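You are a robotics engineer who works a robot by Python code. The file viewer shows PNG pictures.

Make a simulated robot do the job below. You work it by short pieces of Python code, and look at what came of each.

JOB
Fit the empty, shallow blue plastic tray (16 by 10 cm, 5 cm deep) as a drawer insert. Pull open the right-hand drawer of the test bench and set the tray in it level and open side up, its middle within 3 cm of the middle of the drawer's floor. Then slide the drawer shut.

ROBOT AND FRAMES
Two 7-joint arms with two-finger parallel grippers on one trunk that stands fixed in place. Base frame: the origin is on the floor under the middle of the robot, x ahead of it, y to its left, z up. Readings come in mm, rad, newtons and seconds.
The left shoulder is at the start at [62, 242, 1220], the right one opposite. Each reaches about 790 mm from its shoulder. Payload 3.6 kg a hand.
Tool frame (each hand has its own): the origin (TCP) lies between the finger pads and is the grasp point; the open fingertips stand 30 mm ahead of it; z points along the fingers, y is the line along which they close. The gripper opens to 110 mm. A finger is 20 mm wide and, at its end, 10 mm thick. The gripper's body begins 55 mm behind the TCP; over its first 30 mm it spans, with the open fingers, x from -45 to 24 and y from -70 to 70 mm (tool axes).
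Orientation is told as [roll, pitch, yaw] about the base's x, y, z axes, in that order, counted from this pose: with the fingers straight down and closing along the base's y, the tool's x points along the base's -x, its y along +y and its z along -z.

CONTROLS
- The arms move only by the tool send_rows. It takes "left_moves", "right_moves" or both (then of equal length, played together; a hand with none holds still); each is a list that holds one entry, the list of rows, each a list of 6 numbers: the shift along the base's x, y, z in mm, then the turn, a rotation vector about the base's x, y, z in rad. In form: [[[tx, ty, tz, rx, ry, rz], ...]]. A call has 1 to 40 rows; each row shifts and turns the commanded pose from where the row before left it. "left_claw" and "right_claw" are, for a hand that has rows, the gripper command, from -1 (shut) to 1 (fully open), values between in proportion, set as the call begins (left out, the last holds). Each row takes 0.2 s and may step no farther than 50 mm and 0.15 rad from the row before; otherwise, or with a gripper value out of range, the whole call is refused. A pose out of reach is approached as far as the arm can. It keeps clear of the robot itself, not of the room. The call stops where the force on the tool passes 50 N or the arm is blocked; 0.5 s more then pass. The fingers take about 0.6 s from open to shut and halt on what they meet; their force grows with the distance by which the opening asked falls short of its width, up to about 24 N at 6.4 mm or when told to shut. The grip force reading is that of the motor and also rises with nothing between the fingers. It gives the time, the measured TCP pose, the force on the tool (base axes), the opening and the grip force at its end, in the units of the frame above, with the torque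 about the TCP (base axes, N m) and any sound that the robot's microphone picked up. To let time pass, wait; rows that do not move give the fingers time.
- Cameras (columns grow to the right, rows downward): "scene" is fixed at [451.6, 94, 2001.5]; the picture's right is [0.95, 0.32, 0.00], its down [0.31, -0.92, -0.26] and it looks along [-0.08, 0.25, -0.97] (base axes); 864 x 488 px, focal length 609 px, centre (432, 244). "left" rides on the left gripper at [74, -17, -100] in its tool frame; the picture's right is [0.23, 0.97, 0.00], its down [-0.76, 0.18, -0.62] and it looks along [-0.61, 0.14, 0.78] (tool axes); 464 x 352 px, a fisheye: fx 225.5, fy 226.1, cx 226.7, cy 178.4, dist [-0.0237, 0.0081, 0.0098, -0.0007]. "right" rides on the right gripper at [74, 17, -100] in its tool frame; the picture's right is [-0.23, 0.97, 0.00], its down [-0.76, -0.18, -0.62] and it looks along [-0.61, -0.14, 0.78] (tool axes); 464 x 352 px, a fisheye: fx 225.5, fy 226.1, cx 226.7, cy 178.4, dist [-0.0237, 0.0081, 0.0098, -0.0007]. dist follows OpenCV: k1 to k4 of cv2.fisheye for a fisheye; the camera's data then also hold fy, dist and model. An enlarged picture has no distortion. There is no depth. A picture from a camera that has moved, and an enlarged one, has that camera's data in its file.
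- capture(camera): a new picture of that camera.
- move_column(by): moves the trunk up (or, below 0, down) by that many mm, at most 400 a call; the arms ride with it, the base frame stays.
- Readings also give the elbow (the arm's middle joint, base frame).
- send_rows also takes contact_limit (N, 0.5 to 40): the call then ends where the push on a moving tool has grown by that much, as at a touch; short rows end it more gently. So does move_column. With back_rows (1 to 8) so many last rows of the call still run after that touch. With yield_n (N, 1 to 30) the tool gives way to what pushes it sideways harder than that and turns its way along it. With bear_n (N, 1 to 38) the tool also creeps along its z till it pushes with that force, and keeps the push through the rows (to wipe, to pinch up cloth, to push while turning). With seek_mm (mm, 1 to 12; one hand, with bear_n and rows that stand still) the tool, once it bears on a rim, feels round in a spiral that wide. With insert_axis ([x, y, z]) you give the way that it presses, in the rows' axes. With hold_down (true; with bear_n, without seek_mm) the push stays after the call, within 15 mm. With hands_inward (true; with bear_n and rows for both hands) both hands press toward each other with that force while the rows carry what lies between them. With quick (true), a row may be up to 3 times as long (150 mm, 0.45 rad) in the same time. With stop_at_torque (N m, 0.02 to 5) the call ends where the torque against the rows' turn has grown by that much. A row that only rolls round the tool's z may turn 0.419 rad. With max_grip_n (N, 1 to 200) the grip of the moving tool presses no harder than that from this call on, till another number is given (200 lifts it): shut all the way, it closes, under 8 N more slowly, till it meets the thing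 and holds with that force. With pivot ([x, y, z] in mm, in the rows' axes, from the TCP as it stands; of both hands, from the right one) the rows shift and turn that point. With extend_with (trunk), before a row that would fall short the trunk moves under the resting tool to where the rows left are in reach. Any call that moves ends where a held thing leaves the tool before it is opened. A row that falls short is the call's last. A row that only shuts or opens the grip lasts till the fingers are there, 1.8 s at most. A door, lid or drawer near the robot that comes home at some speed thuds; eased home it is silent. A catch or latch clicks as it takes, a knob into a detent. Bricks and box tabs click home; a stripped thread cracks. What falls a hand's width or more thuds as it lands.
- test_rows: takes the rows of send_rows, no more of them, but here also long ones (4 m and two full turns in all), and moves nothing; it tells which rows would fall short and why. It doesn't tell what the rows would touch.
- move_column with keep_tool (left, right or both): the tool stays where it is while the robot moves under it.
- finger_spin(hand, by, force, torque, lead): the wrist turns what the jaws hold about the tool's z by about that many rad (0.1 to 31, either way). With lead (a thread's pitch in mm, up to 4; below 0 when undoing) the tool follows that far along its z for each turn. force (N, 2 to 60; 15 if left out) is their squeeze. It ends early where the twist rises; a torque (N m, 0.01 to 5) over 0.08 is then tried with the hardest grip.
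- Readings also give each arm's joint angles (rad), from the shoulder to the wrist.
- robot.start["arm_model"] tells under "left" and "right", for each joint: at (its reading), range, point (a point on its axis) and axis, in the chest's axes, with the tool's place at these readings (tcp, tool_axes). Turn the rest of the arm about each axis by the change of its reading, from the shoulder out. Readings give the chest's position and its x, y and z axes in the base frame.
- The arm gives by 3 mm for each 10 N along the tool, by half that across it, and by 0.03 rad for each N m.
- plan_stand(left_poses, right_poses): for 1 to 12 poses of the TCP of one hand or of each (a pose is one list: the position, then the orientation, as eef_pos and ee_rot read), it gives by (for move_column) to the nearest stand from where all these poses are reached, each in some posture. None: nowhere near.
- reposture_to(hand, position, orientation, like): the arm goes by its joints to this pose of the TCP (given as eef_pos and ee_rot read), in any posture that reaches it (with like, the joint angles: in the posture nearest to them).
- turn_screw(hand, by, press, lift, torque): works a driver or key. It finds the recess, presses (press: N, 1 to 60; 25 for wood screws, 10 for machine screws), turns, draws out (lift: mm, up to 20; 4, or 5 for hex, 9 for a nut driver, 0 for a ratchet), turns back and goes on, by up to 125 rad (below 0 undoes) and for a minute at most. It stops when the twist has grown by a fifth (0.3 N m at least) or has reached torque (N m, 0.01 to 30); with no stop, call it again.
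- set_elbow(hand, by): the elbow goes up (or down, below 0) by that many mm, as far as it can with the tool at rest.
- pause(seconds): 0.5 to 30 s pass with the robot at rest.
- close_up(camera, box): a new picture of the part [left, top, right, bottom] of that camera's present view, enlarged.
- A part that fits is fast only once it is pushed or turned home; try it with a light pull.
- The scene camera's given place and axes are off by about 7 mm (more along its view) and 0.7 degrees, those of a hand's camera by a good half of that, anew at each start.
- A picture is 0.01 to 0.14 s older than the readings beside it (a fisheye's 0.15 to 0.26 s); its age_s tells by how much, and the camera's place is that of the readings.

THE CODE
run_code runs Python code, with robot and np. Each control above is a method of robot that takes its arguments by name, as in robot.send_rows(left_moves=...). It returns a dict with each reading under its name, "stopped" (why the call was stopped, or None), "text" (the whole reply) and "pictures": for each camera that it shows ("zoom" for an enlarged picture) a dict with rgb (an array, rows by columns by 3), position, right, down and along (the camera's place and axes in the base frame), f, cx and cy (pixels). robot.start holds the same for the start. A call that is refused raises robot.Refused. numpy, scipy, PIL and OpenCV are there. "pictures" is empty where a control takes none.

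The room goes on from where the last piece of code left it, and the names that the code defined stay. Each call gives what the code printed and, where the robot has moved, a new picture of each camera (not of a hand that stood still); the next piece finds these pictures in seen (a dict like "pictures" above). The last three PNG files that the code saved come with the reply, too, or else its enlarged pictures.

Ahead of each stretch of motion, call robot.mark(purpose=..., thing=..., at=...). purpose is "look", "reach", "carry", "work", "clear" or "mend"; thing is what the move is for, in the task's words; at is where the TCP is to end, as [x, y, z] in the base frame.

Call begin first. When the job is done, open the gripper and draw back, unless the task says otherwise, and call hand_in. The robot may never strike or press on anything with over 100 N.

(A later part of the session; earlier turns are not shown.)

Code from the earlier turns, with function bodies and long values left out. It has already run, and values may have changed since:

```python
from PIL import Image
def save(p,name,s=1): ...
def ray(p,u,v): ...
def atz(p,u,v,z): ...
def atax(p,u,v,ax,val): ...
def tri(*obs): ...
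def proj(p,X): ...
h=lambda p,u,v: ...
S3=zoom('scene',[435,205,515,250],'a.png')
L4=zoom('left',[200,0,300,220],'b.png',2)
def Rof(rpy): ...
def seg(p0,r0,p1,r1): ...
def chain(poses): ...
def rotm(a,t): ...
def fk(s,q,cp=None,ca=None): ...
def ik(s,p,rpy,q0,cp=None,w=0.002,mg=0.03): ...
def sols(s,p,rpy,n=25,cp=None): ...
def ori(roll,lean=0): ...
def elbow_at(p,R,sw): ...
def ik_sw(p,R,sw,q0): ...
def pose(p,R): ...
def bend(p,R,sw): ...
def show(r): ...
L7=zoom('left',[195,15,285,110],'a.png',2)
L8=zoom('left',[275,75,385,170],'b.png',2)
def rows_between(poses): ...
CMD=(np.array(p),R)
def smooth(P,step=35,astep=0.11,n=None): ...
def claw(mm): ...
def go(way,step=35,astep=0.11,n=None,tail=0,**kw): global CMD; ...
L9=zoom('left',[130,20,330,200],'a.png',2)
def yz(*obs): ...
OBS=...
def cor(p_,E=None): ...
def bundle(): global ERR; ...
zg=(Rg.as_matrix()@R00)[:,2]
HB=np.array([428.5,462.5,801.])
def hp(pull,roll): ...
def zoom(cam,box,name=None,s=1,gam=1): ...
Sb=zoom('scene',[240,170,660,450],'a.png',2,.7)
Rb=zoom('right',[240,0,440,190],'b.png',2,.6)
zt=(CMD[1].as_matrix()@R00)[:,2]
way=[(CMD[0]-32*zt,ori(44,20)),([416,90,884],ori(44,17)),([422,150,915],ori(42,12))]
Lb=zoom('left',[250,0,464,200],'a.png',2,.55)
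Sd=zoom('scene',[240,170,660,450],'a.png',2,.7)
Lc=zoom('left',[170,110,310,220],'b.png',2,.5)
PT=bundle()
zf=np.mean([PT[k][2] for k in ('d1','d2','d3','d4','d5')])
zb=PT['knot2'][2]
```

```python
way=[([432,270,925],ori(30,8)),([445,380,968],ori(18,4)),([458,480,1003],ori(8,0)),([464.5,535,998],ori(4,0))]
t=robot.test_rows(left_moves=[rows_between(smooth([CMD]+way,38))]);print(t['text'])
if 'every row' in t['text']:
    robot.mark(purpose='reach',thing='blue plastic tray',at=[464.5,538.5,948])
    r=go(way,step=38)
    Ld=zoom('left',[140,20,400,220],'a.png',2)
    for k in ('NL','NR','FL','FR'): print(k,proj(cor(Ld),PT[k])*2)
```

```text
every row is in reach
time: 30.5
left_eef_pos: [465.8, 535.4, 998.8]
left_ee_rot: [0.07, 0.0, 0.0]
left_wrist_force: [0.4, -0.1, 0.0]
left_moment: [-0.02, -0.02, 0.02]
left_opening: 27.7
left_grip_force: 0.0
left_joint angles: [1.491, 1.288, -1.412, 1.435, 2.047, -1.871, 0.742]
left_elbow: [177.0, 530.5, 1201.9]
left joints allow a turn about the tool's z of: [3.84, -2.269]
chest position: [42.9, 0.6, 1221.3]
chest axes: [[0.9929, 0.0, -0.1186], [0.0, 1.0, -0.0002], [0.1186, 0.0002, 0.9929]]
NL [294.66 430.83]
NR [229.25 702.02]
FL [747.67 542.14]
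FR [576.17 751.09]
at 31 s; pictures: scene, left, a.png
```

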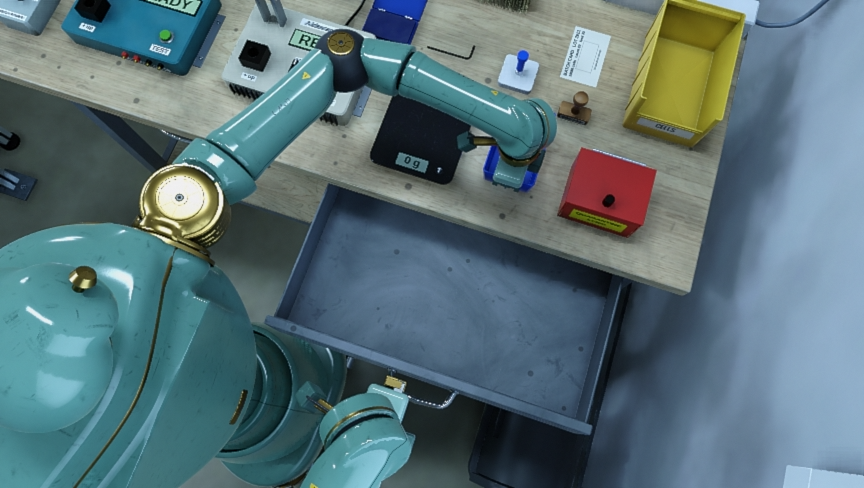

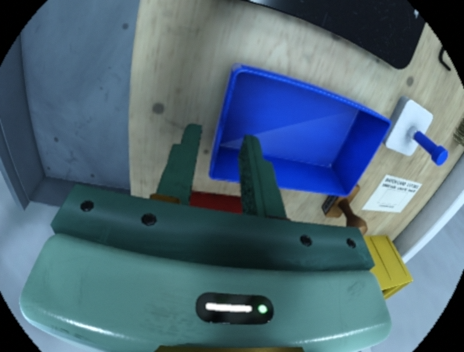

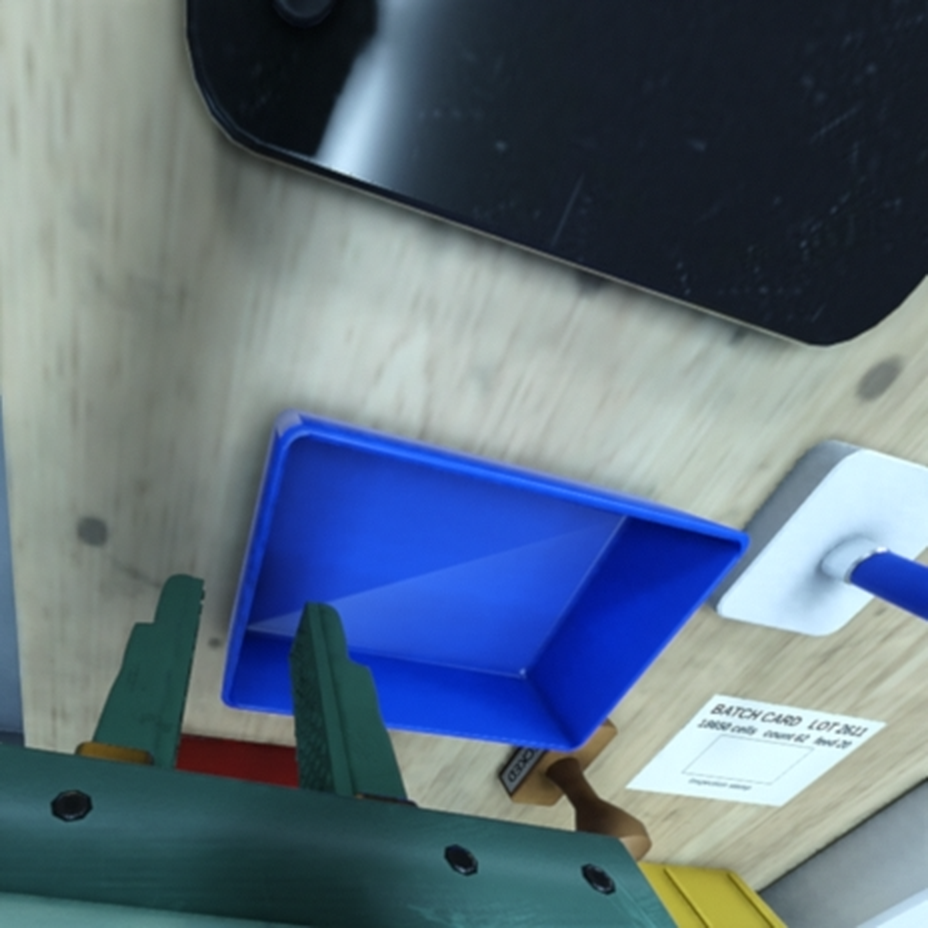

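```python
W=[atz(cor(Ld),u/2,v/2,948) for u,v in [(277,465),(255,560),(233,670)]];print(W)
yw=float(np.mean([w[1] for w in W]))
assert abs(yw-538.5)<3
r=go([([464.5,yw,949.5],ori(4,0))],step=16)
if not r['stopped'] and np.linalg.norm(r['left_wrist_force'])<3:
    r=robot.send_rows(left_moves=[[[0]*6]],left_claw=-1);show(r)
Le=zoom('left',[140,20,440,260],'a.png',2)
for k in ('NL','NR','FL','FR'): print(k,proj(cor(Le),PT[k])*2)
```

```text
[array([426.  , 537.62, 948.  ]), array([453.94, 537.51, 948.  ]), array([495.72, 538.56, 948.  ])]
time: 32.5
left_eef_pos: [464.6, 536.7, 948.2]
left_ee_rot: [0.072, 0.0, 0.0]
left_wrist_force: [-0.5, -0.2, 0.3]
left_moment: [-0.01, 0.01, 0.0]
left_opening: 27.7
left_grip_force: 0.1
left_joint angles: [1.382, 1.267, -1.422, 1.396, 1.955, -1.707, 0.66]
left_elbow: [182.8, 530.0, 1184.3]
left joints allow a turn about the tool's z of: [3.665, -2.269]
chest position: [42.9, 0.7, 1221.3]
chest axes: [[0.9929, 0.0, -0.1186], [0.0, 1.0, -0.0003], [0.1186, 0.0003, 0.9929]]
{'stopped': None, 'time': 33.1, 'left_eef_pos': [463.9, 537.2, 949.7], 'left_ee_rot': [0.074, 0.0, 0.002], 'left_wrist_force': [0.2, -0.2, 1.1], 'left_mean force': [0.03, 0.17, 0.29], 'left_moment': [0.13, -0.02, 0.01], 'left_opening': 2.3, 'left_grip_force': 23.4, 'left_joint angles': [1.384, 1.269, -1.424, 1.4, 1.955, -1.709, 0.663], 'left_elbow': [177.9, 530.5, 1185.5], "left joints allow a turn about the tool's z of": [3.665, -2.269], 'chest position': [42.9, 0.6, 1221.3]}
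NL [225.96 592.91]
NR [170.57 795.03]
FL [599.95 676.31]
FR [440.53 822.98]
at 33 s; pictures: scene, left, a.png
```

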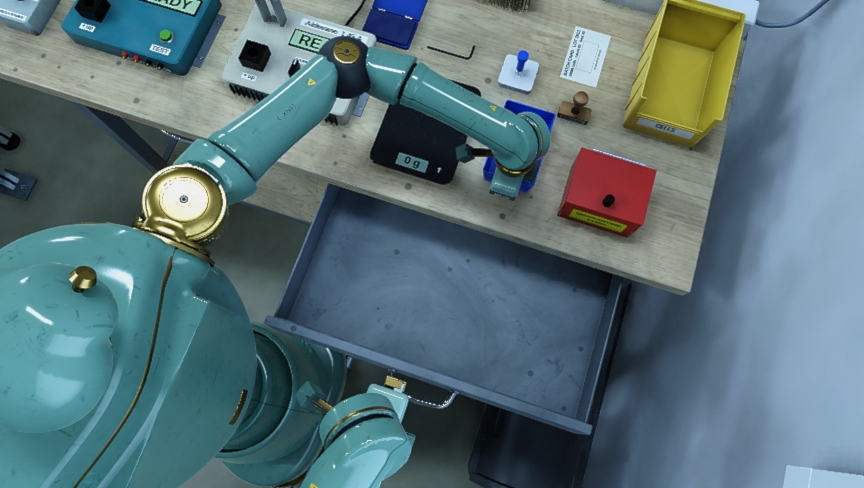

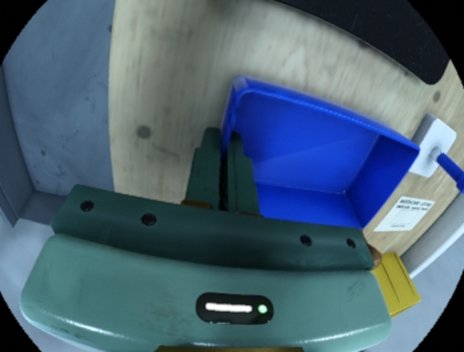

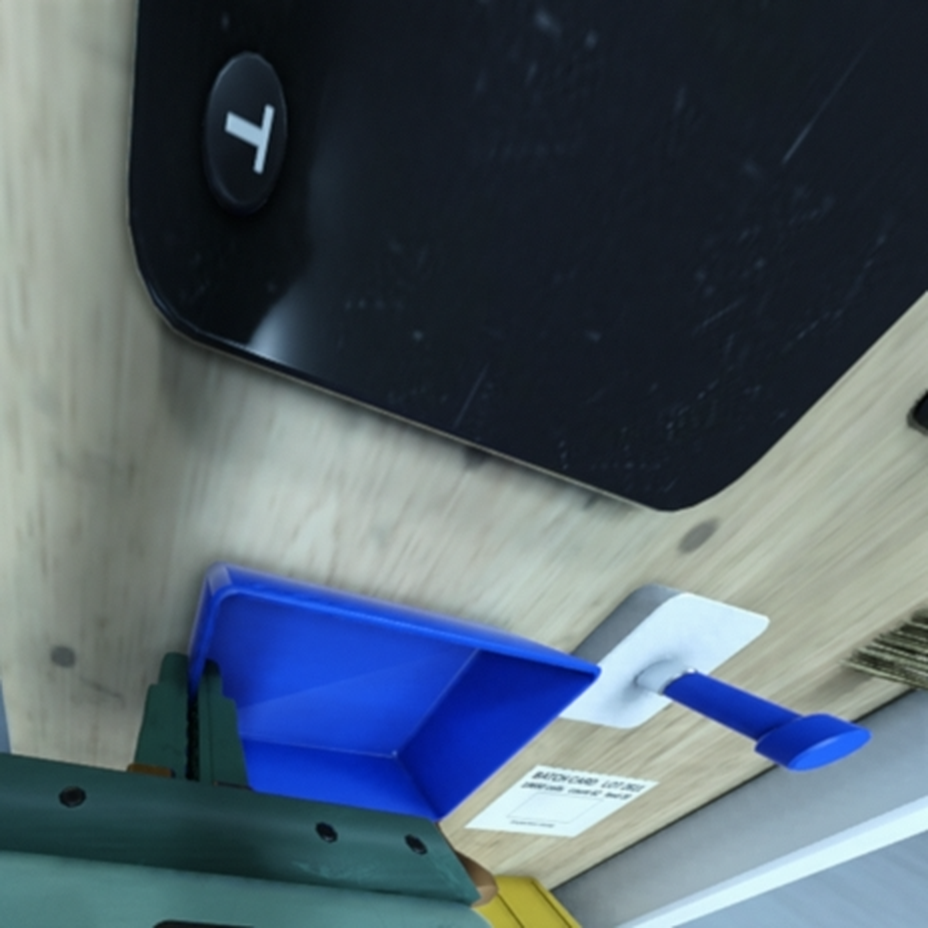

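```python
Rt=ori(4,0)
way=[([464.5,532,982],Rt),([456,460,995],Rt),([436,300,992],Rt),([429,265,950],Rt),([428.5,265,870],Rt)]
t=robot.test_rows(left_moves=[rows_between(smooth([CMD]+way,30))]);print(t['text'])
if 'every row' in t['text']:
    robot.mark(purpose='carry',thing='blue plastic tray',at=[428.5,314,799])
    r=go(way,step=30)
    Lf=zoom('left',[140,20,440,260],'a.png',2,.7)
    d=np.array(r['left_eef_pos'])-[463.9,537.2,949.7]
    for k in ('NL','NR','FL','FR'): print(k,proj(cor(Lf),PT[k]+d)*2)
```

```text
every row is in reach
time: 36.6
left_eef_pos: [428.7, 263.4, 867.6]
left_ee_rot: [0.07, 0.001, 0.0]
left_wrist_force: [-0.1, 0.0, -0.8]
left_moment: [-0.04, -0.01, -0.04]
left_opening: 2.3
left_grip_force: 24.3
left_joint angles: [1.285, 0.916, -1.587, 1.887, 1.693, -1.669, 1.525]
left_elbow: [257.7, 472.3, 1135.5]
left joints allow a turn about the tool's z of: [4.538, -1.396]
chest position: [42.8, 0.7, 1222.0]
chest axes: [[0.993, 0.0, -0.1181], [0.0, 1.0, -0.0002], [0.1181, 0.0002, 0.993]]
NL [222.58 593.61]
NR [168.8  794.93]
FL [597.34 676.83]
FR [438.99 823.39]
at 37 s; pictures: scene, left, a.png
```

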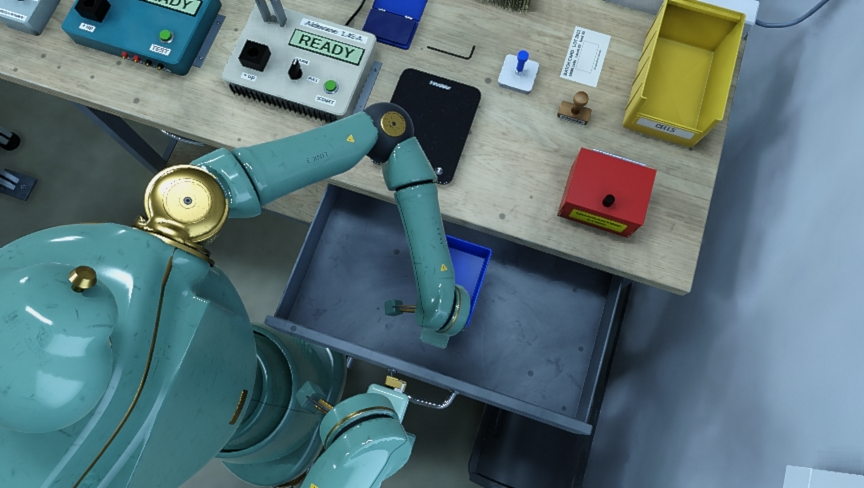

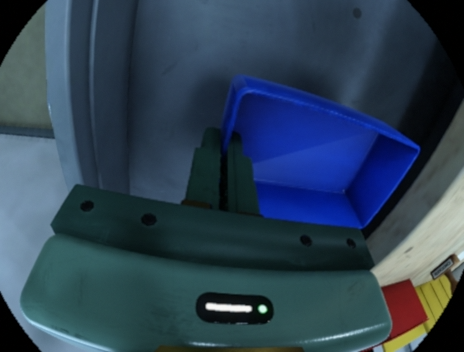

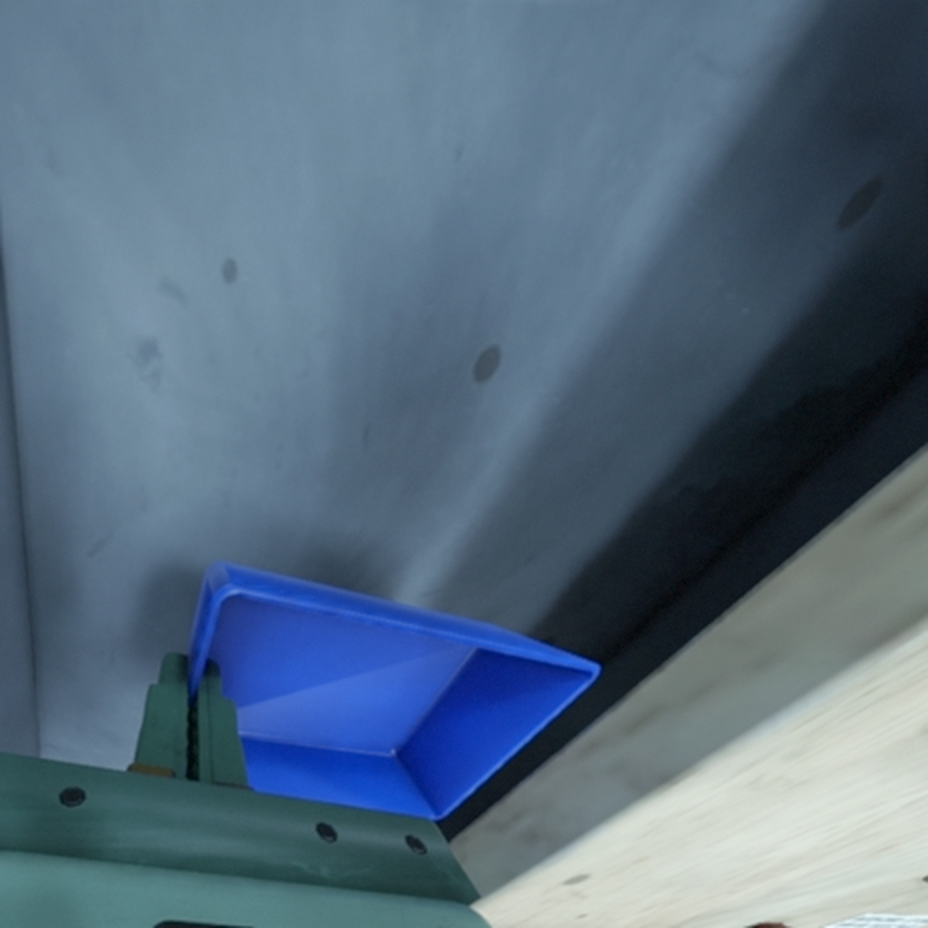

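```python
OBS['d1'].append(h(Lf,486,363));OBS['d5'].append(h(Lf,229,270));OBS['d6']=[h(Lf,859,202),h(Lb,438,163)]
OBS['knot1']+= [h(Ld,92,531),h(Le,63,657)];OBS['knot2'].append(h(Ld,214,643))
PT=bundle()
zf=np.mean([PT[k][2] for k in ('d1','d2','d3','d5','d6')]);zb=np.mean([PT[k][2] for k in ('knot1','knot2')]);print(zf,zb)
print('front crease',[atz(cor(Lf),u/2,v/2,zf).round() for u,v in [(8,330),(22,500),(37,720)]])
print('back crease',[atz(cor(Lf),u/2,v/2,zf).round() for u,v in [(925,368),(790,490),(640,630)]],[atz(cor(Lb),u/2,v/2,zf).round() for u,v in [(480,245),(340,495),(200,742)]])
Lg=zoom('left',[40,0,240,210],'a.png',2,.6)
Lh=zoom('left',[340,20,464,200],'b.png',2,.4)
```

```text
cost 24.90795492529664 {'S': array([4.49, 0.47, 2.75, 0.36, 0.33, 0.19]), 'R': array([ 0.14,  1.19,  0.23,  0.15, -0.15,  0.19]), 'L': array([ 2.88,  0.85, -3.16, -0.25, -0.04,  0.53])}
apex [428.1 463.1 798.8]
footL [363.9 504.1 799.1]
footR [490.9 503.5 798.8]
knot2 [516.7 534.8 899.8]
knot1 [475.3 480.8 898.8]
knot3 [285.6 481.9 897.8]
NL [416.6 539.9 946.5]
NR [511.3 539.7 946.4]
FL [417.3 691.6 948.9]
FR [511.6 691.  949.9]
d1 [287.3 387.1 747.1]
d2 [405.4 386.5 747.6]
d3 [435.9 416.4 747.4]
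d4 [709.9 312.7 744.4]
d5 [290.6 260.  748.2]
d6 [214.  503.6 749.9]
748.0471939523356 899.2729219079686
front crease [array([328., 173., 748.]), array([389., 174., 748.]), array([539., 172., 748.])]
back crease [array([235., 615., 748.]), array([288., 613., 748.]), array([377., 613., 748.])] [array([212., 619., 748.]), array([345., 619., 748.]), array([622., 613., 748.])]
at 37 s; pictures: a.png, b.png
```

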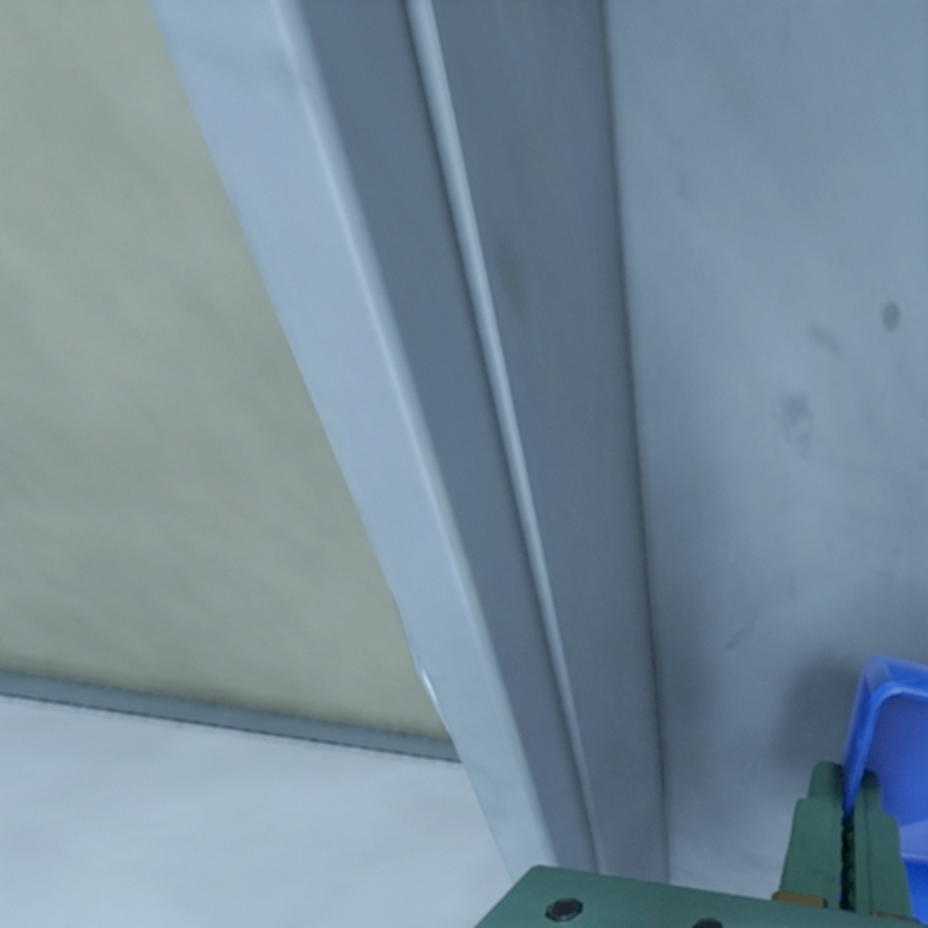

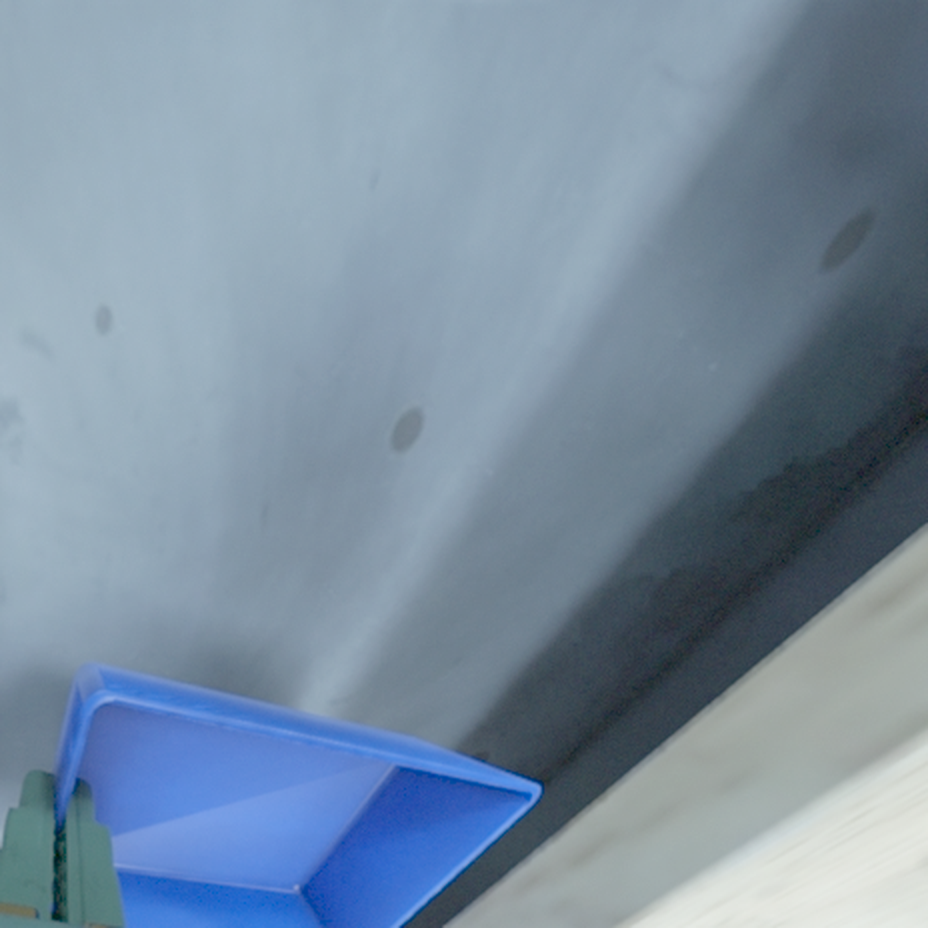

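```python
robot.mark(purpose='carry',thing='blue plastic tray',at=[428,316,798])
r=go([([428.5,274,835],Rt),([428,303,814],Rt),([428,316,807],Rt)],step=20)
if not r['stopped']:
    r=go([([428,316,795],Rt)],n=6,contact_limit=3)
Li=zoom('left',[140,20,440,260],'a.png',2,.6)
```

```text
time: 38.2
left_eef_pos: [426.0, 316.9, 805.6]
left_ee_rot: [0.067, 0.002, 0.001]
left_wrist_force: [-0.3, -0.1, -1.4]
left_moment: [-0.03, 0.03, 0.03]
left_opening: 2.3
left_grip_force: 24.0
left_joint angles: [1.14, 0.97, -1.574, 1.74, 1.543, -1.466, 1.292]
left_elbow: [235.6, 483.7, 1116.3]
left joints allow a turn about the tool's z of: [4.189, -1.571]
chest position: [42.8, 0.7, 1222.0]
chest axes: [[0.993, -0.0001, -0.1181], [0.0, 1.0, -0.0003], [0.1181, 0.0003, 0.993]]
time: 40.0
left_eef_pos: [427.4, 315.0, 797.0]
left_ee_rot: [0.077, 0.001, 0.0]
left_wrist_force: [0.8, 0.5, 0.0]
left_moment: [0.03, -0.01, -0.01]
left_opening: 2.3
left_grip_force: 24.0
left_joint angles: [1.126, 0.953, -1.578, 1.716, 1.524, -1.454, 1.288]
left_elbow: [236.9, 480.2, 1109.1]
left joints allow a turn about the tool's z of: [4.189, -1.745]
chest position: [42.7, 0.6, 1222.0]
chest axes: [[0.993, 0.0, -0.1181], [0.0, 1.0, -0.0002], [0.1181, 0.0002, 0.993]]
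stopped in row 6 (left hand): the force on the tool changed by as much as was asked; the commanded pose now lies on the row's line, as far along as the tool got
at 40 s; pictures: scene, left, a.png
```

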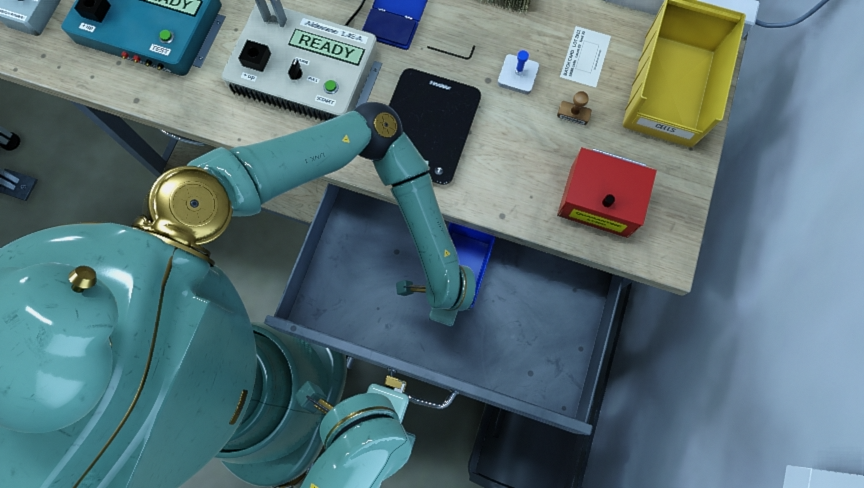

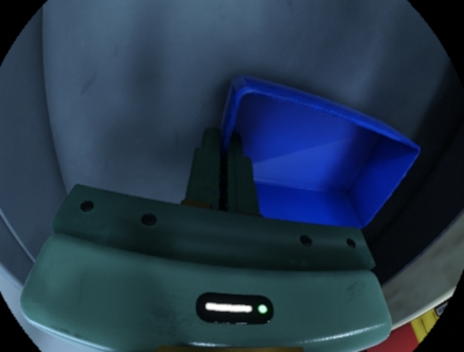

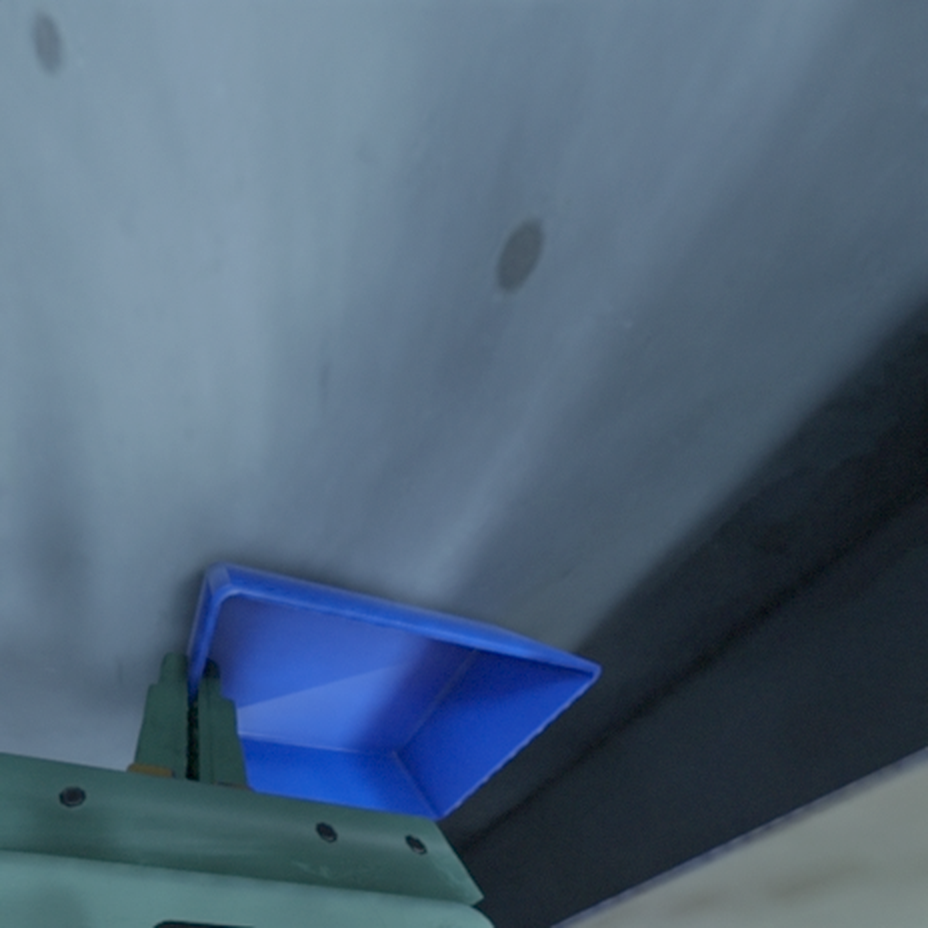

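```python
CMD=(np.array([428,316,797.]),Rt)
g=hp(357,44)
way=[([428,312.5,845],Rt),([426,270,895],ori(16,4)),([422,155,915],ori(40,12)),([416,92,884],ori(44,17)),(g[0]-32*zt,g[1]),g]
push=[hp(300,44),hp(220,46),hp(150,52),hp(90,59),hp(40,65),hp(0,68)]
Q=smooth([CMD]+way,24,.09)
t=robot.test_rows(left_moves=[rows_between(Q+push)]);print(len(Q),t['text'])
if 'every row' in t['text']:
    robot.mark(purpose='clear',thing='blue plastic tray',at=[428,312.5,845])
    show(robot.send_rows(left_moves=[[[0]*6]],left_claw=claw(28)))
    robot.mark(purpose='reach',thing='handle of the right-hand drawer',at=[float(v) for v in g[0]])
    r=go(way,step=24,astep=.09)
    Se=zoom('scene',[240,170,660,450],'a.png',2,.7)
    Lj=zoom('left',[130,40,330,220],'b.png',2)
```

```text
19 every row is in reach
{'stopped': None, 'time': 40.5, 'left_eef_pos': [427.1, 317.7, 795.7], 'left_ee_rot': [0.067, -0.001, -0.001], 'left_wrist_force': [-0.7, 0.6, 0.6], 'left_mean force': [-0.2, -0.27, 0.21], 'left_moment': [-0.02, -0.02, -0.01], 'left_opening': 28.4, 'left_grip_force': 0.1, 'left_joint angles': [1.121, 0.96, -1.574, 1.717, 1.52, -1.442, 1.278], 'left_elbow': [233.9, 482.3, 1112.0], "left joints allow a turn about the tool's z of": [4.189, -1.745], 'chest position': [42.8, 0.6, 1222.0]}
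time: 44.5
left_eef_pos: [424.1, 97.3, 806.0]
left_ee_rot: [0.801, -0.245, -0.249]
left_wrist_force: [-1.3, 1.0, -0.7]
left_moment: [-0.01, 0.02, 0.01]
left_opening: 28.4
left_grip_force: 0.0
left_joint angles: [1.312, 0.003, -2.093, 1.438, 1.724, -2.276, 2.365]
left_elbow: [344.8, 215.6, 1089.6]
left joints allow a turn about the tool's z of: [5.411, -0.698]
chest position: [42.9, 0.6, 1221.9]
chest axes: [[0.993, -0.0001, -0.1182], [0.0, 1.0, -0.0002], [0.1182, 0.0002, 0.993]]
at 44 s; pictures: scene, left, a.png, b.png
```

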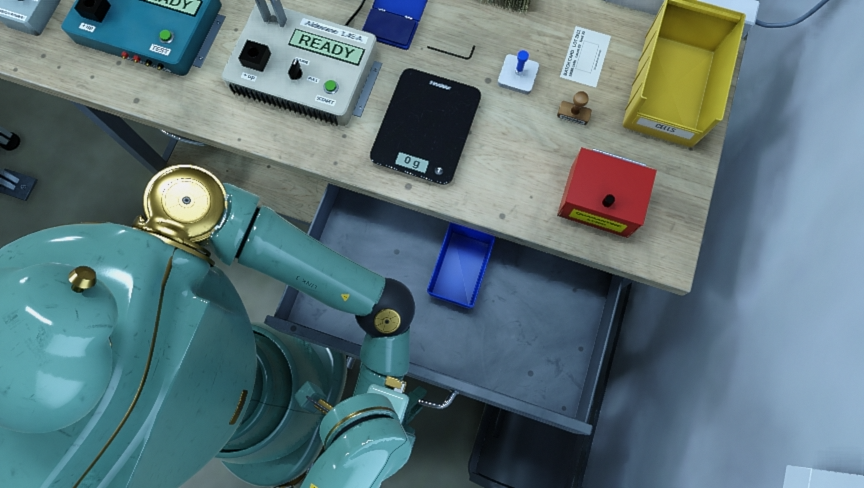

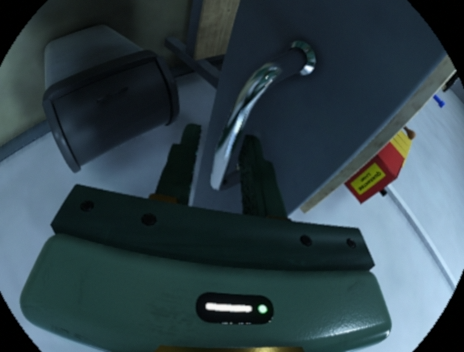

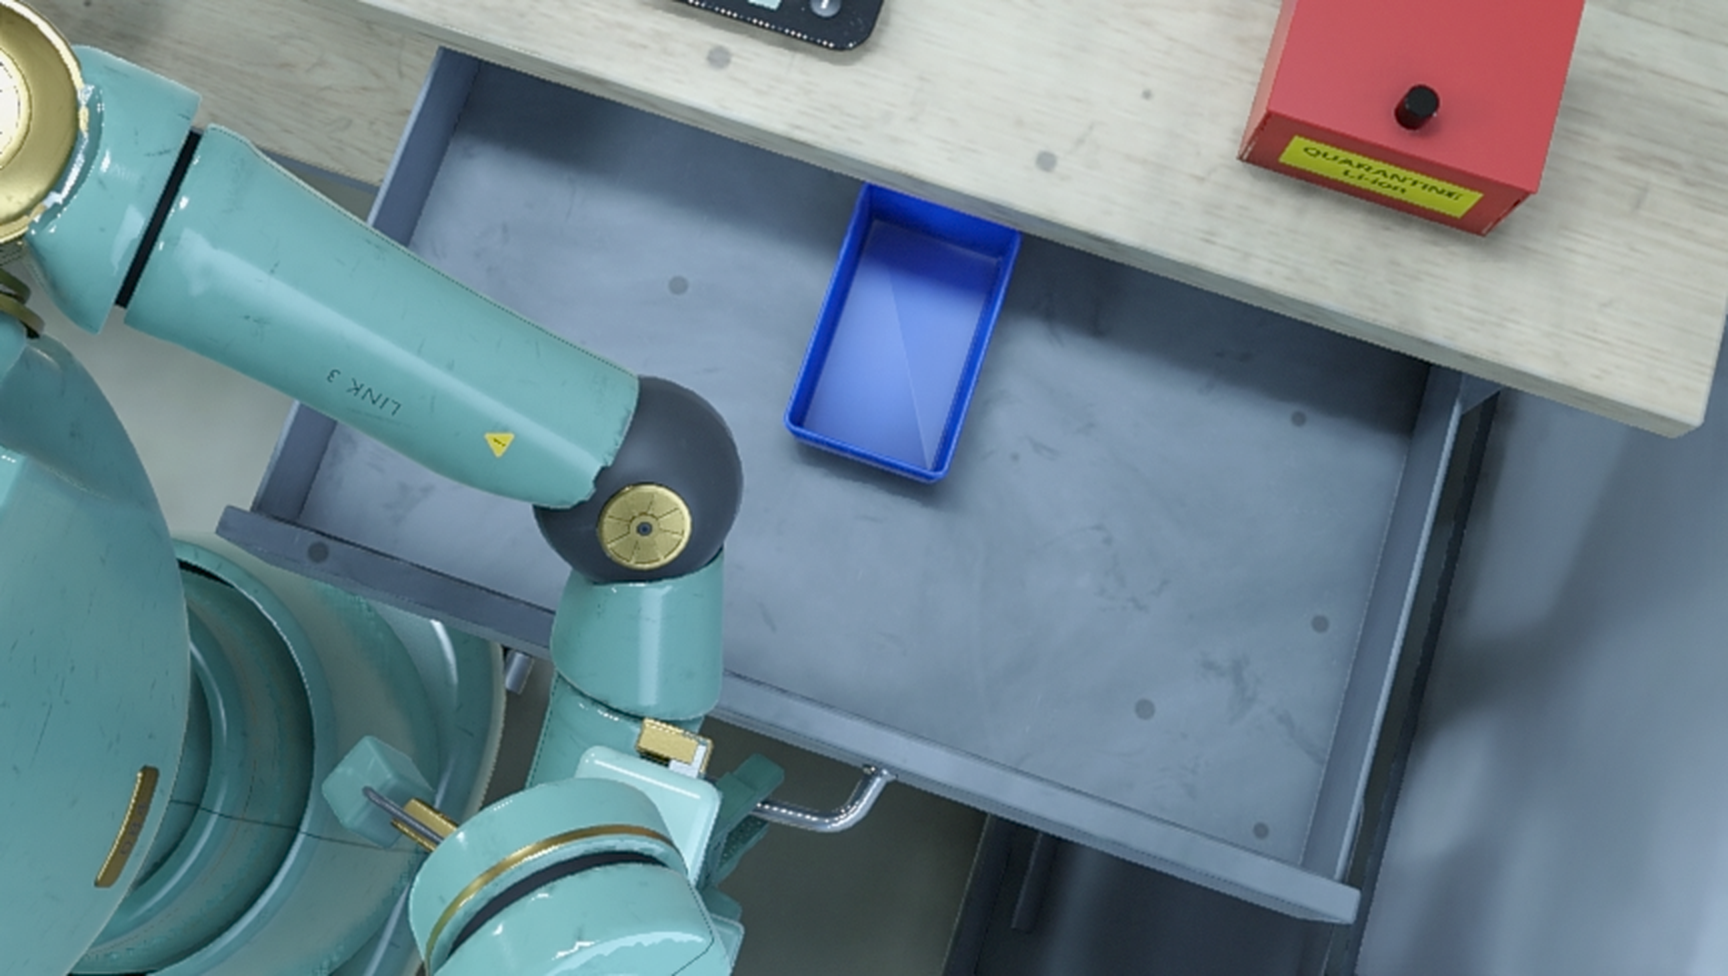

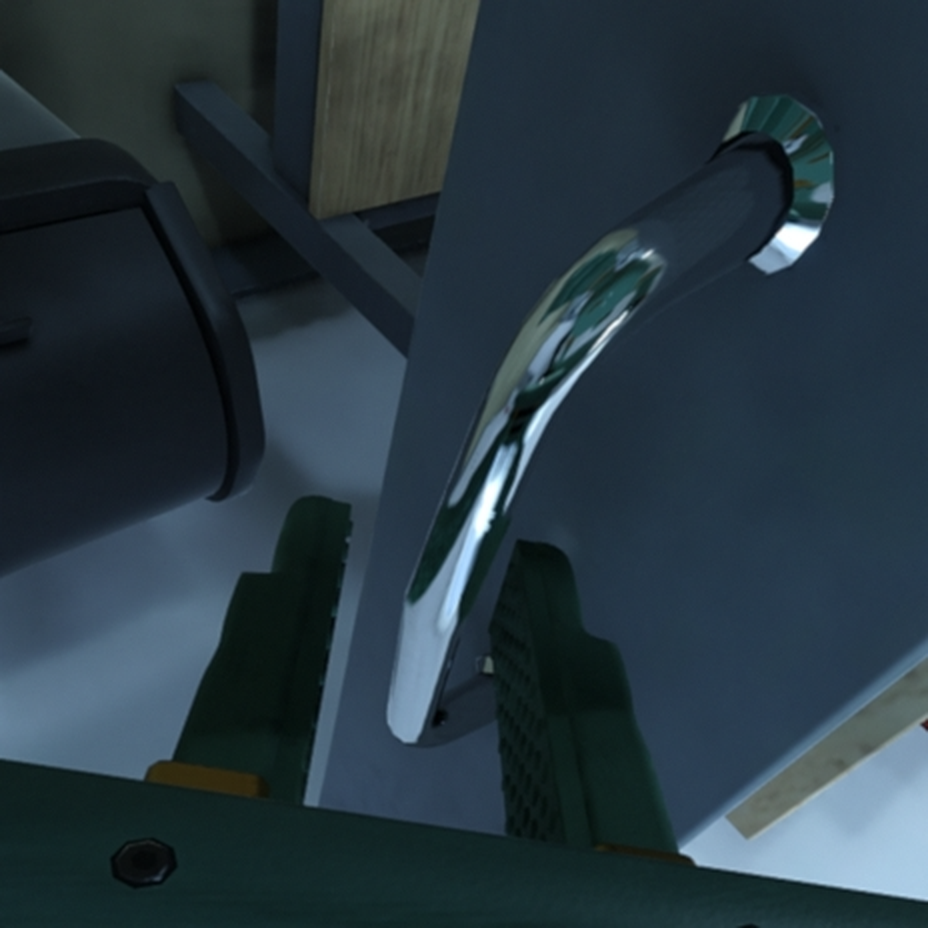

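```python
a=atz(cor(Se),786/2,424/2,797);b=atz(cor(Se),942/2,476/2,797)
c=(a+b)/2+[0,76,0];print(a,b,'middle',c)
assert np.hypot(c[0]-428.5,c[1]-394.5)<12
robot.mark(purpose='work',thing='right-hand drawer',at=[float(v) for v in hp(0,68)[0]])
r=robot.send_rows(left_moves=[[[0]*6]],left_claw=-1);show(r)
assert 8<r['left_opening']<14
w=[hp(300,44),hp(220,46),hp(150,52)]
HB[2]=802
w+=[hp(90,60)]
HB[2]=801
w+=[hp(40,66),hp(12,68)]
r=go(w,step=15)
if not r['stopped']:
    r=go([hp(-8,68)],n=7,contact_limit=9)
```

```text
[379.72 317.17 797.  ] [473.84 316.46 797.  ] middle [426.78 392.82 797.  ]
{'stopped': None, 'time': 45.0, 'left_eef_pos': [424.2, 98.8, 808.1], 'left_ee_rot': [0.803, -0.241, -0.252], 'left_wrist_force': [-1.6, 3.0, 3.0], 'left_mean force': [-0.48, 0.43, 1.82], 'left_moment': [0.04, 0.05, -0.1], 'left_opening': 11.6, 'left_grip_force': 24.2, 'left_joint angles': [1.316, 0.005, -2.093, 1.442, 1.726, -2.276, 2.361], 'left_elbow': [345.0, 218.0, 1091.7], "left joints allow a turn about the tool's z of": [5.411, -0.698], 'chest position': [42.5, 0.6, 1222.0]}
time: 50.5
left_eef_pos: [424.0, 444.2, 803.2]
left_ee_rot: [1.206, -0.122, -0.329]
left_wrist_force: [-4.4, 2.6, 0.4]
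left_moment: [-0.08, 0.22, -0.19]
left_opening: 11.4
left_grip_force: 24.8
left_joint angles: [1.22, 0.757, -2.164, 1.6, 1.101, -2.21, 2.009]
left_elbow: [272.6, 440.4, 1098.0]
left joints allow a turn about the tool's z of: [5.061, -2.618]
chest position: [42.7, 1.2, 1223.4]
chest axes: [[0.9931, 0.0005, -0.1171], [-0.0006, 1.0, -0.0007], [0.1171, 0.0008, 0.9931]]
time: 52.2
left_eef_pos: [422.9, 454.4, 804.5]
left_ee_rot: [1.204, -0.119, -0.329]
left_wrist_force: [-3.7, -3.2, 1.5]
left_moment: [0.06, 0.06, 0.02]
left_opening: 11.4
left_grip_force: 24.1
left_joint angles: [1.201, 0.787, -2.131, 1.597, 1.056, -2.183, 1.965]
left_elbow: [265.7, 444.1, 1093.1]
left joints allow a turn about the tool's z of: [5.061, -2.618]
chest position: [42.5, -0.0, 1222.7]
chest axes: [[0.9931, 0.0002, -0.1174], [-0.0002, 1.0, 0.0004], [0.1174, -0.0003, 0.9931]]
heard: click
stopped in row 6 (left hand): the force on the tool changed by as much as was asked; the commanded pose now lies on the row's line, as far along as the tool got
at 52 s; pictures: scene, left
```

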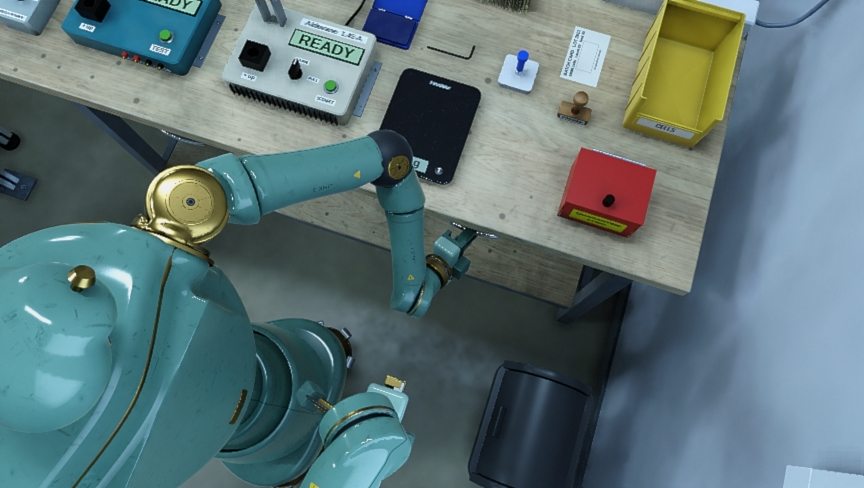

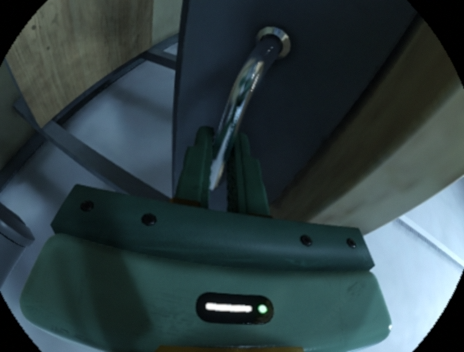

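```python
robot.mark(purpose='clear',thing='handle of the right-hand drawer',at=[398,335,875])
show(robot.send_rows(left_moves=[[[0]*6]],left_claw=claw(32)))
Q=smooth([CMD,(CMD[0]-45*zg,ori(68,20)),([400,378,842],ori(63,20))],20)
r=go([(CMD[0]-45*zg,ori(68,20)),([402,382,838],ori(64,20))],step=20)
if not r['stopped']: r=go([([398,335,875],ori(52,20))],step=24,left_claw=1)
Sf=zoom('scene',[435,205,515,250])
Image.fromarray(np.vstack([S3['rgb'],Sf['rgb']]).astype(np.uint8)).save('a.png')
Lk=zoom('left',[130,0,330,180],'b.png',2)
print([proj(cor(Lk),PT[k])*2 for k in ('footL','apex','footR')])
```

```text
{'stopped': None, 'time': 53.7, 'left_eef_pos': [422.9, 454.2, 804.5], 'left_ee_rot': [1.204, -0.119, -0.329], 'left_wrist_force': [-0.6, -0.6, -0.2], 'left_mean force': [-0.48, 0.35, 0.72], 'left_moment': [0.05, 0.03, 0.01], 'left_opening': 32.3, 'left_grip_force': 0.2, 'left_joint angles': [1.201, 0.789, -2.129, 1.6, 1.059, -2.189, 1.967], 'left_elbow': [265.7, 444.1, 1093.1], "left joints allow a turn about the tool's z of": [5.061, -2.618], 'chest position': [43.0, 0.5, 1222.7]}
time: 55.3
left_eef_pos: [405.0, 382.9, 838.7]
left_ee_rot: [1.147, -0.157, -0.31]
left_wrist_force: [-0.2, 0.0, 0.1]
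left_moment: [-0.02, 0.02, -0.01]
left_opening: 32.3
left_grip_force: 0.1
left_joint angles: [1.185, 0.768, -2.005, 1.829, 1.395, -2.615, 2.288]
left_elbow: [268.7, 439.3, 1093.7]
left joints allow a turn about the tool's z of: [5.236, -2.618]
chest position: [43.0, 0.5, 1222.6]
chest axes: [[0.993, 0.0, -0.1179], [0.0, 1.0, -0.0001], [0.1179, 0.0001, 0.993]]
time: 56.6
left_eef_pos: [400.2, 335.4, 877.2]
left_ee_rot: [0.942, -0.225, -0.273]
left_wrist_force: [0.7, 0.0, -0.4]
left_moment: [0.0, -0.02, 0.0]
left_opening: 110.0
left_grip_force: 0.0
left_joint angles: [1.297, 0.792, -1.958, 2.051, 1.555, -2.618, 2.368]
left_elbow: [278.8, 447.6, 1117.5]
left joints allow a turn about the tool's z of: [5.236, -0.524]
chest position: [42.3, 0.5, 1222.1]
chest axes: [[0.993, 0.0, -0.1182], [0.0, 1.0, -0.0001], [0.1182, 0.0001, 0.993]]
[array([663.52, 252.09]), array([502.07, 513.5 ]), array([518.36, 620.06])]
at 57 s; pictures: scene, left, a.png, b.png
```

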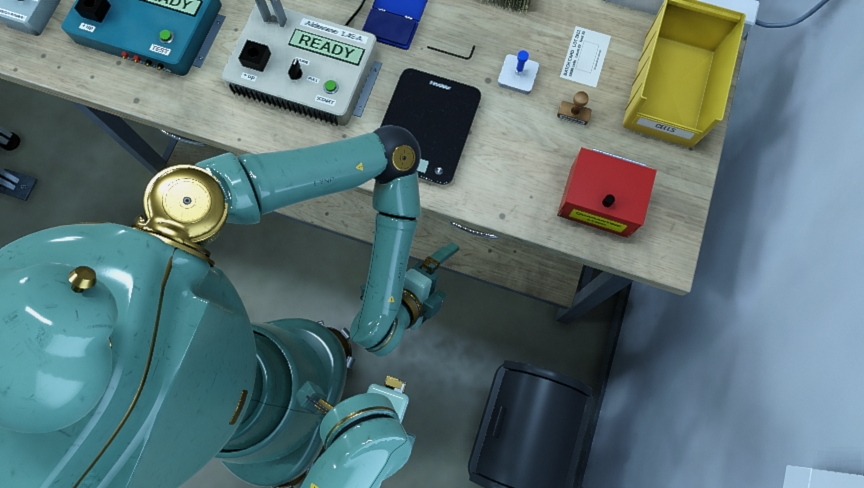

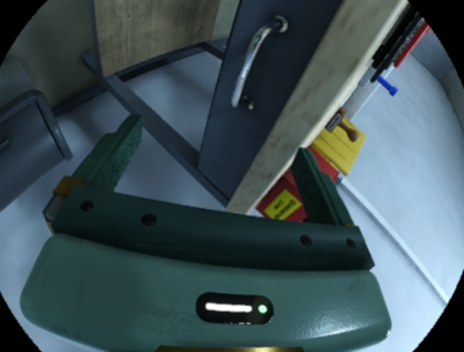

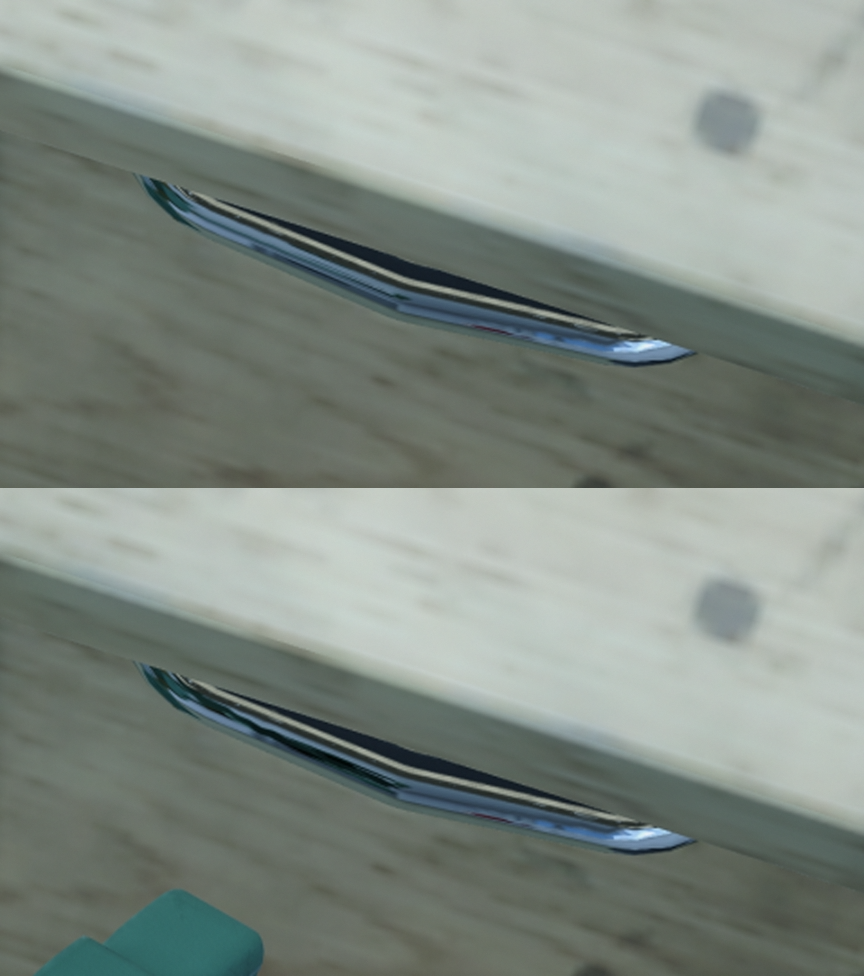

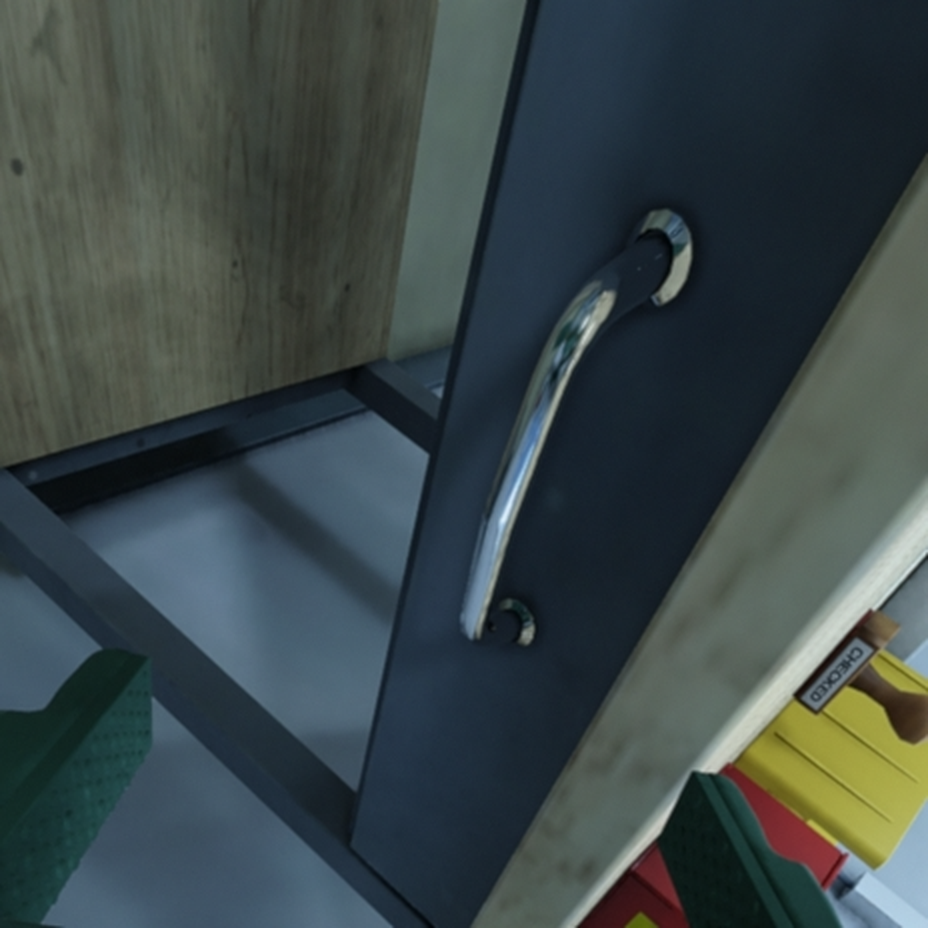

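Request:
hand_in()

```text
Handed in.
```

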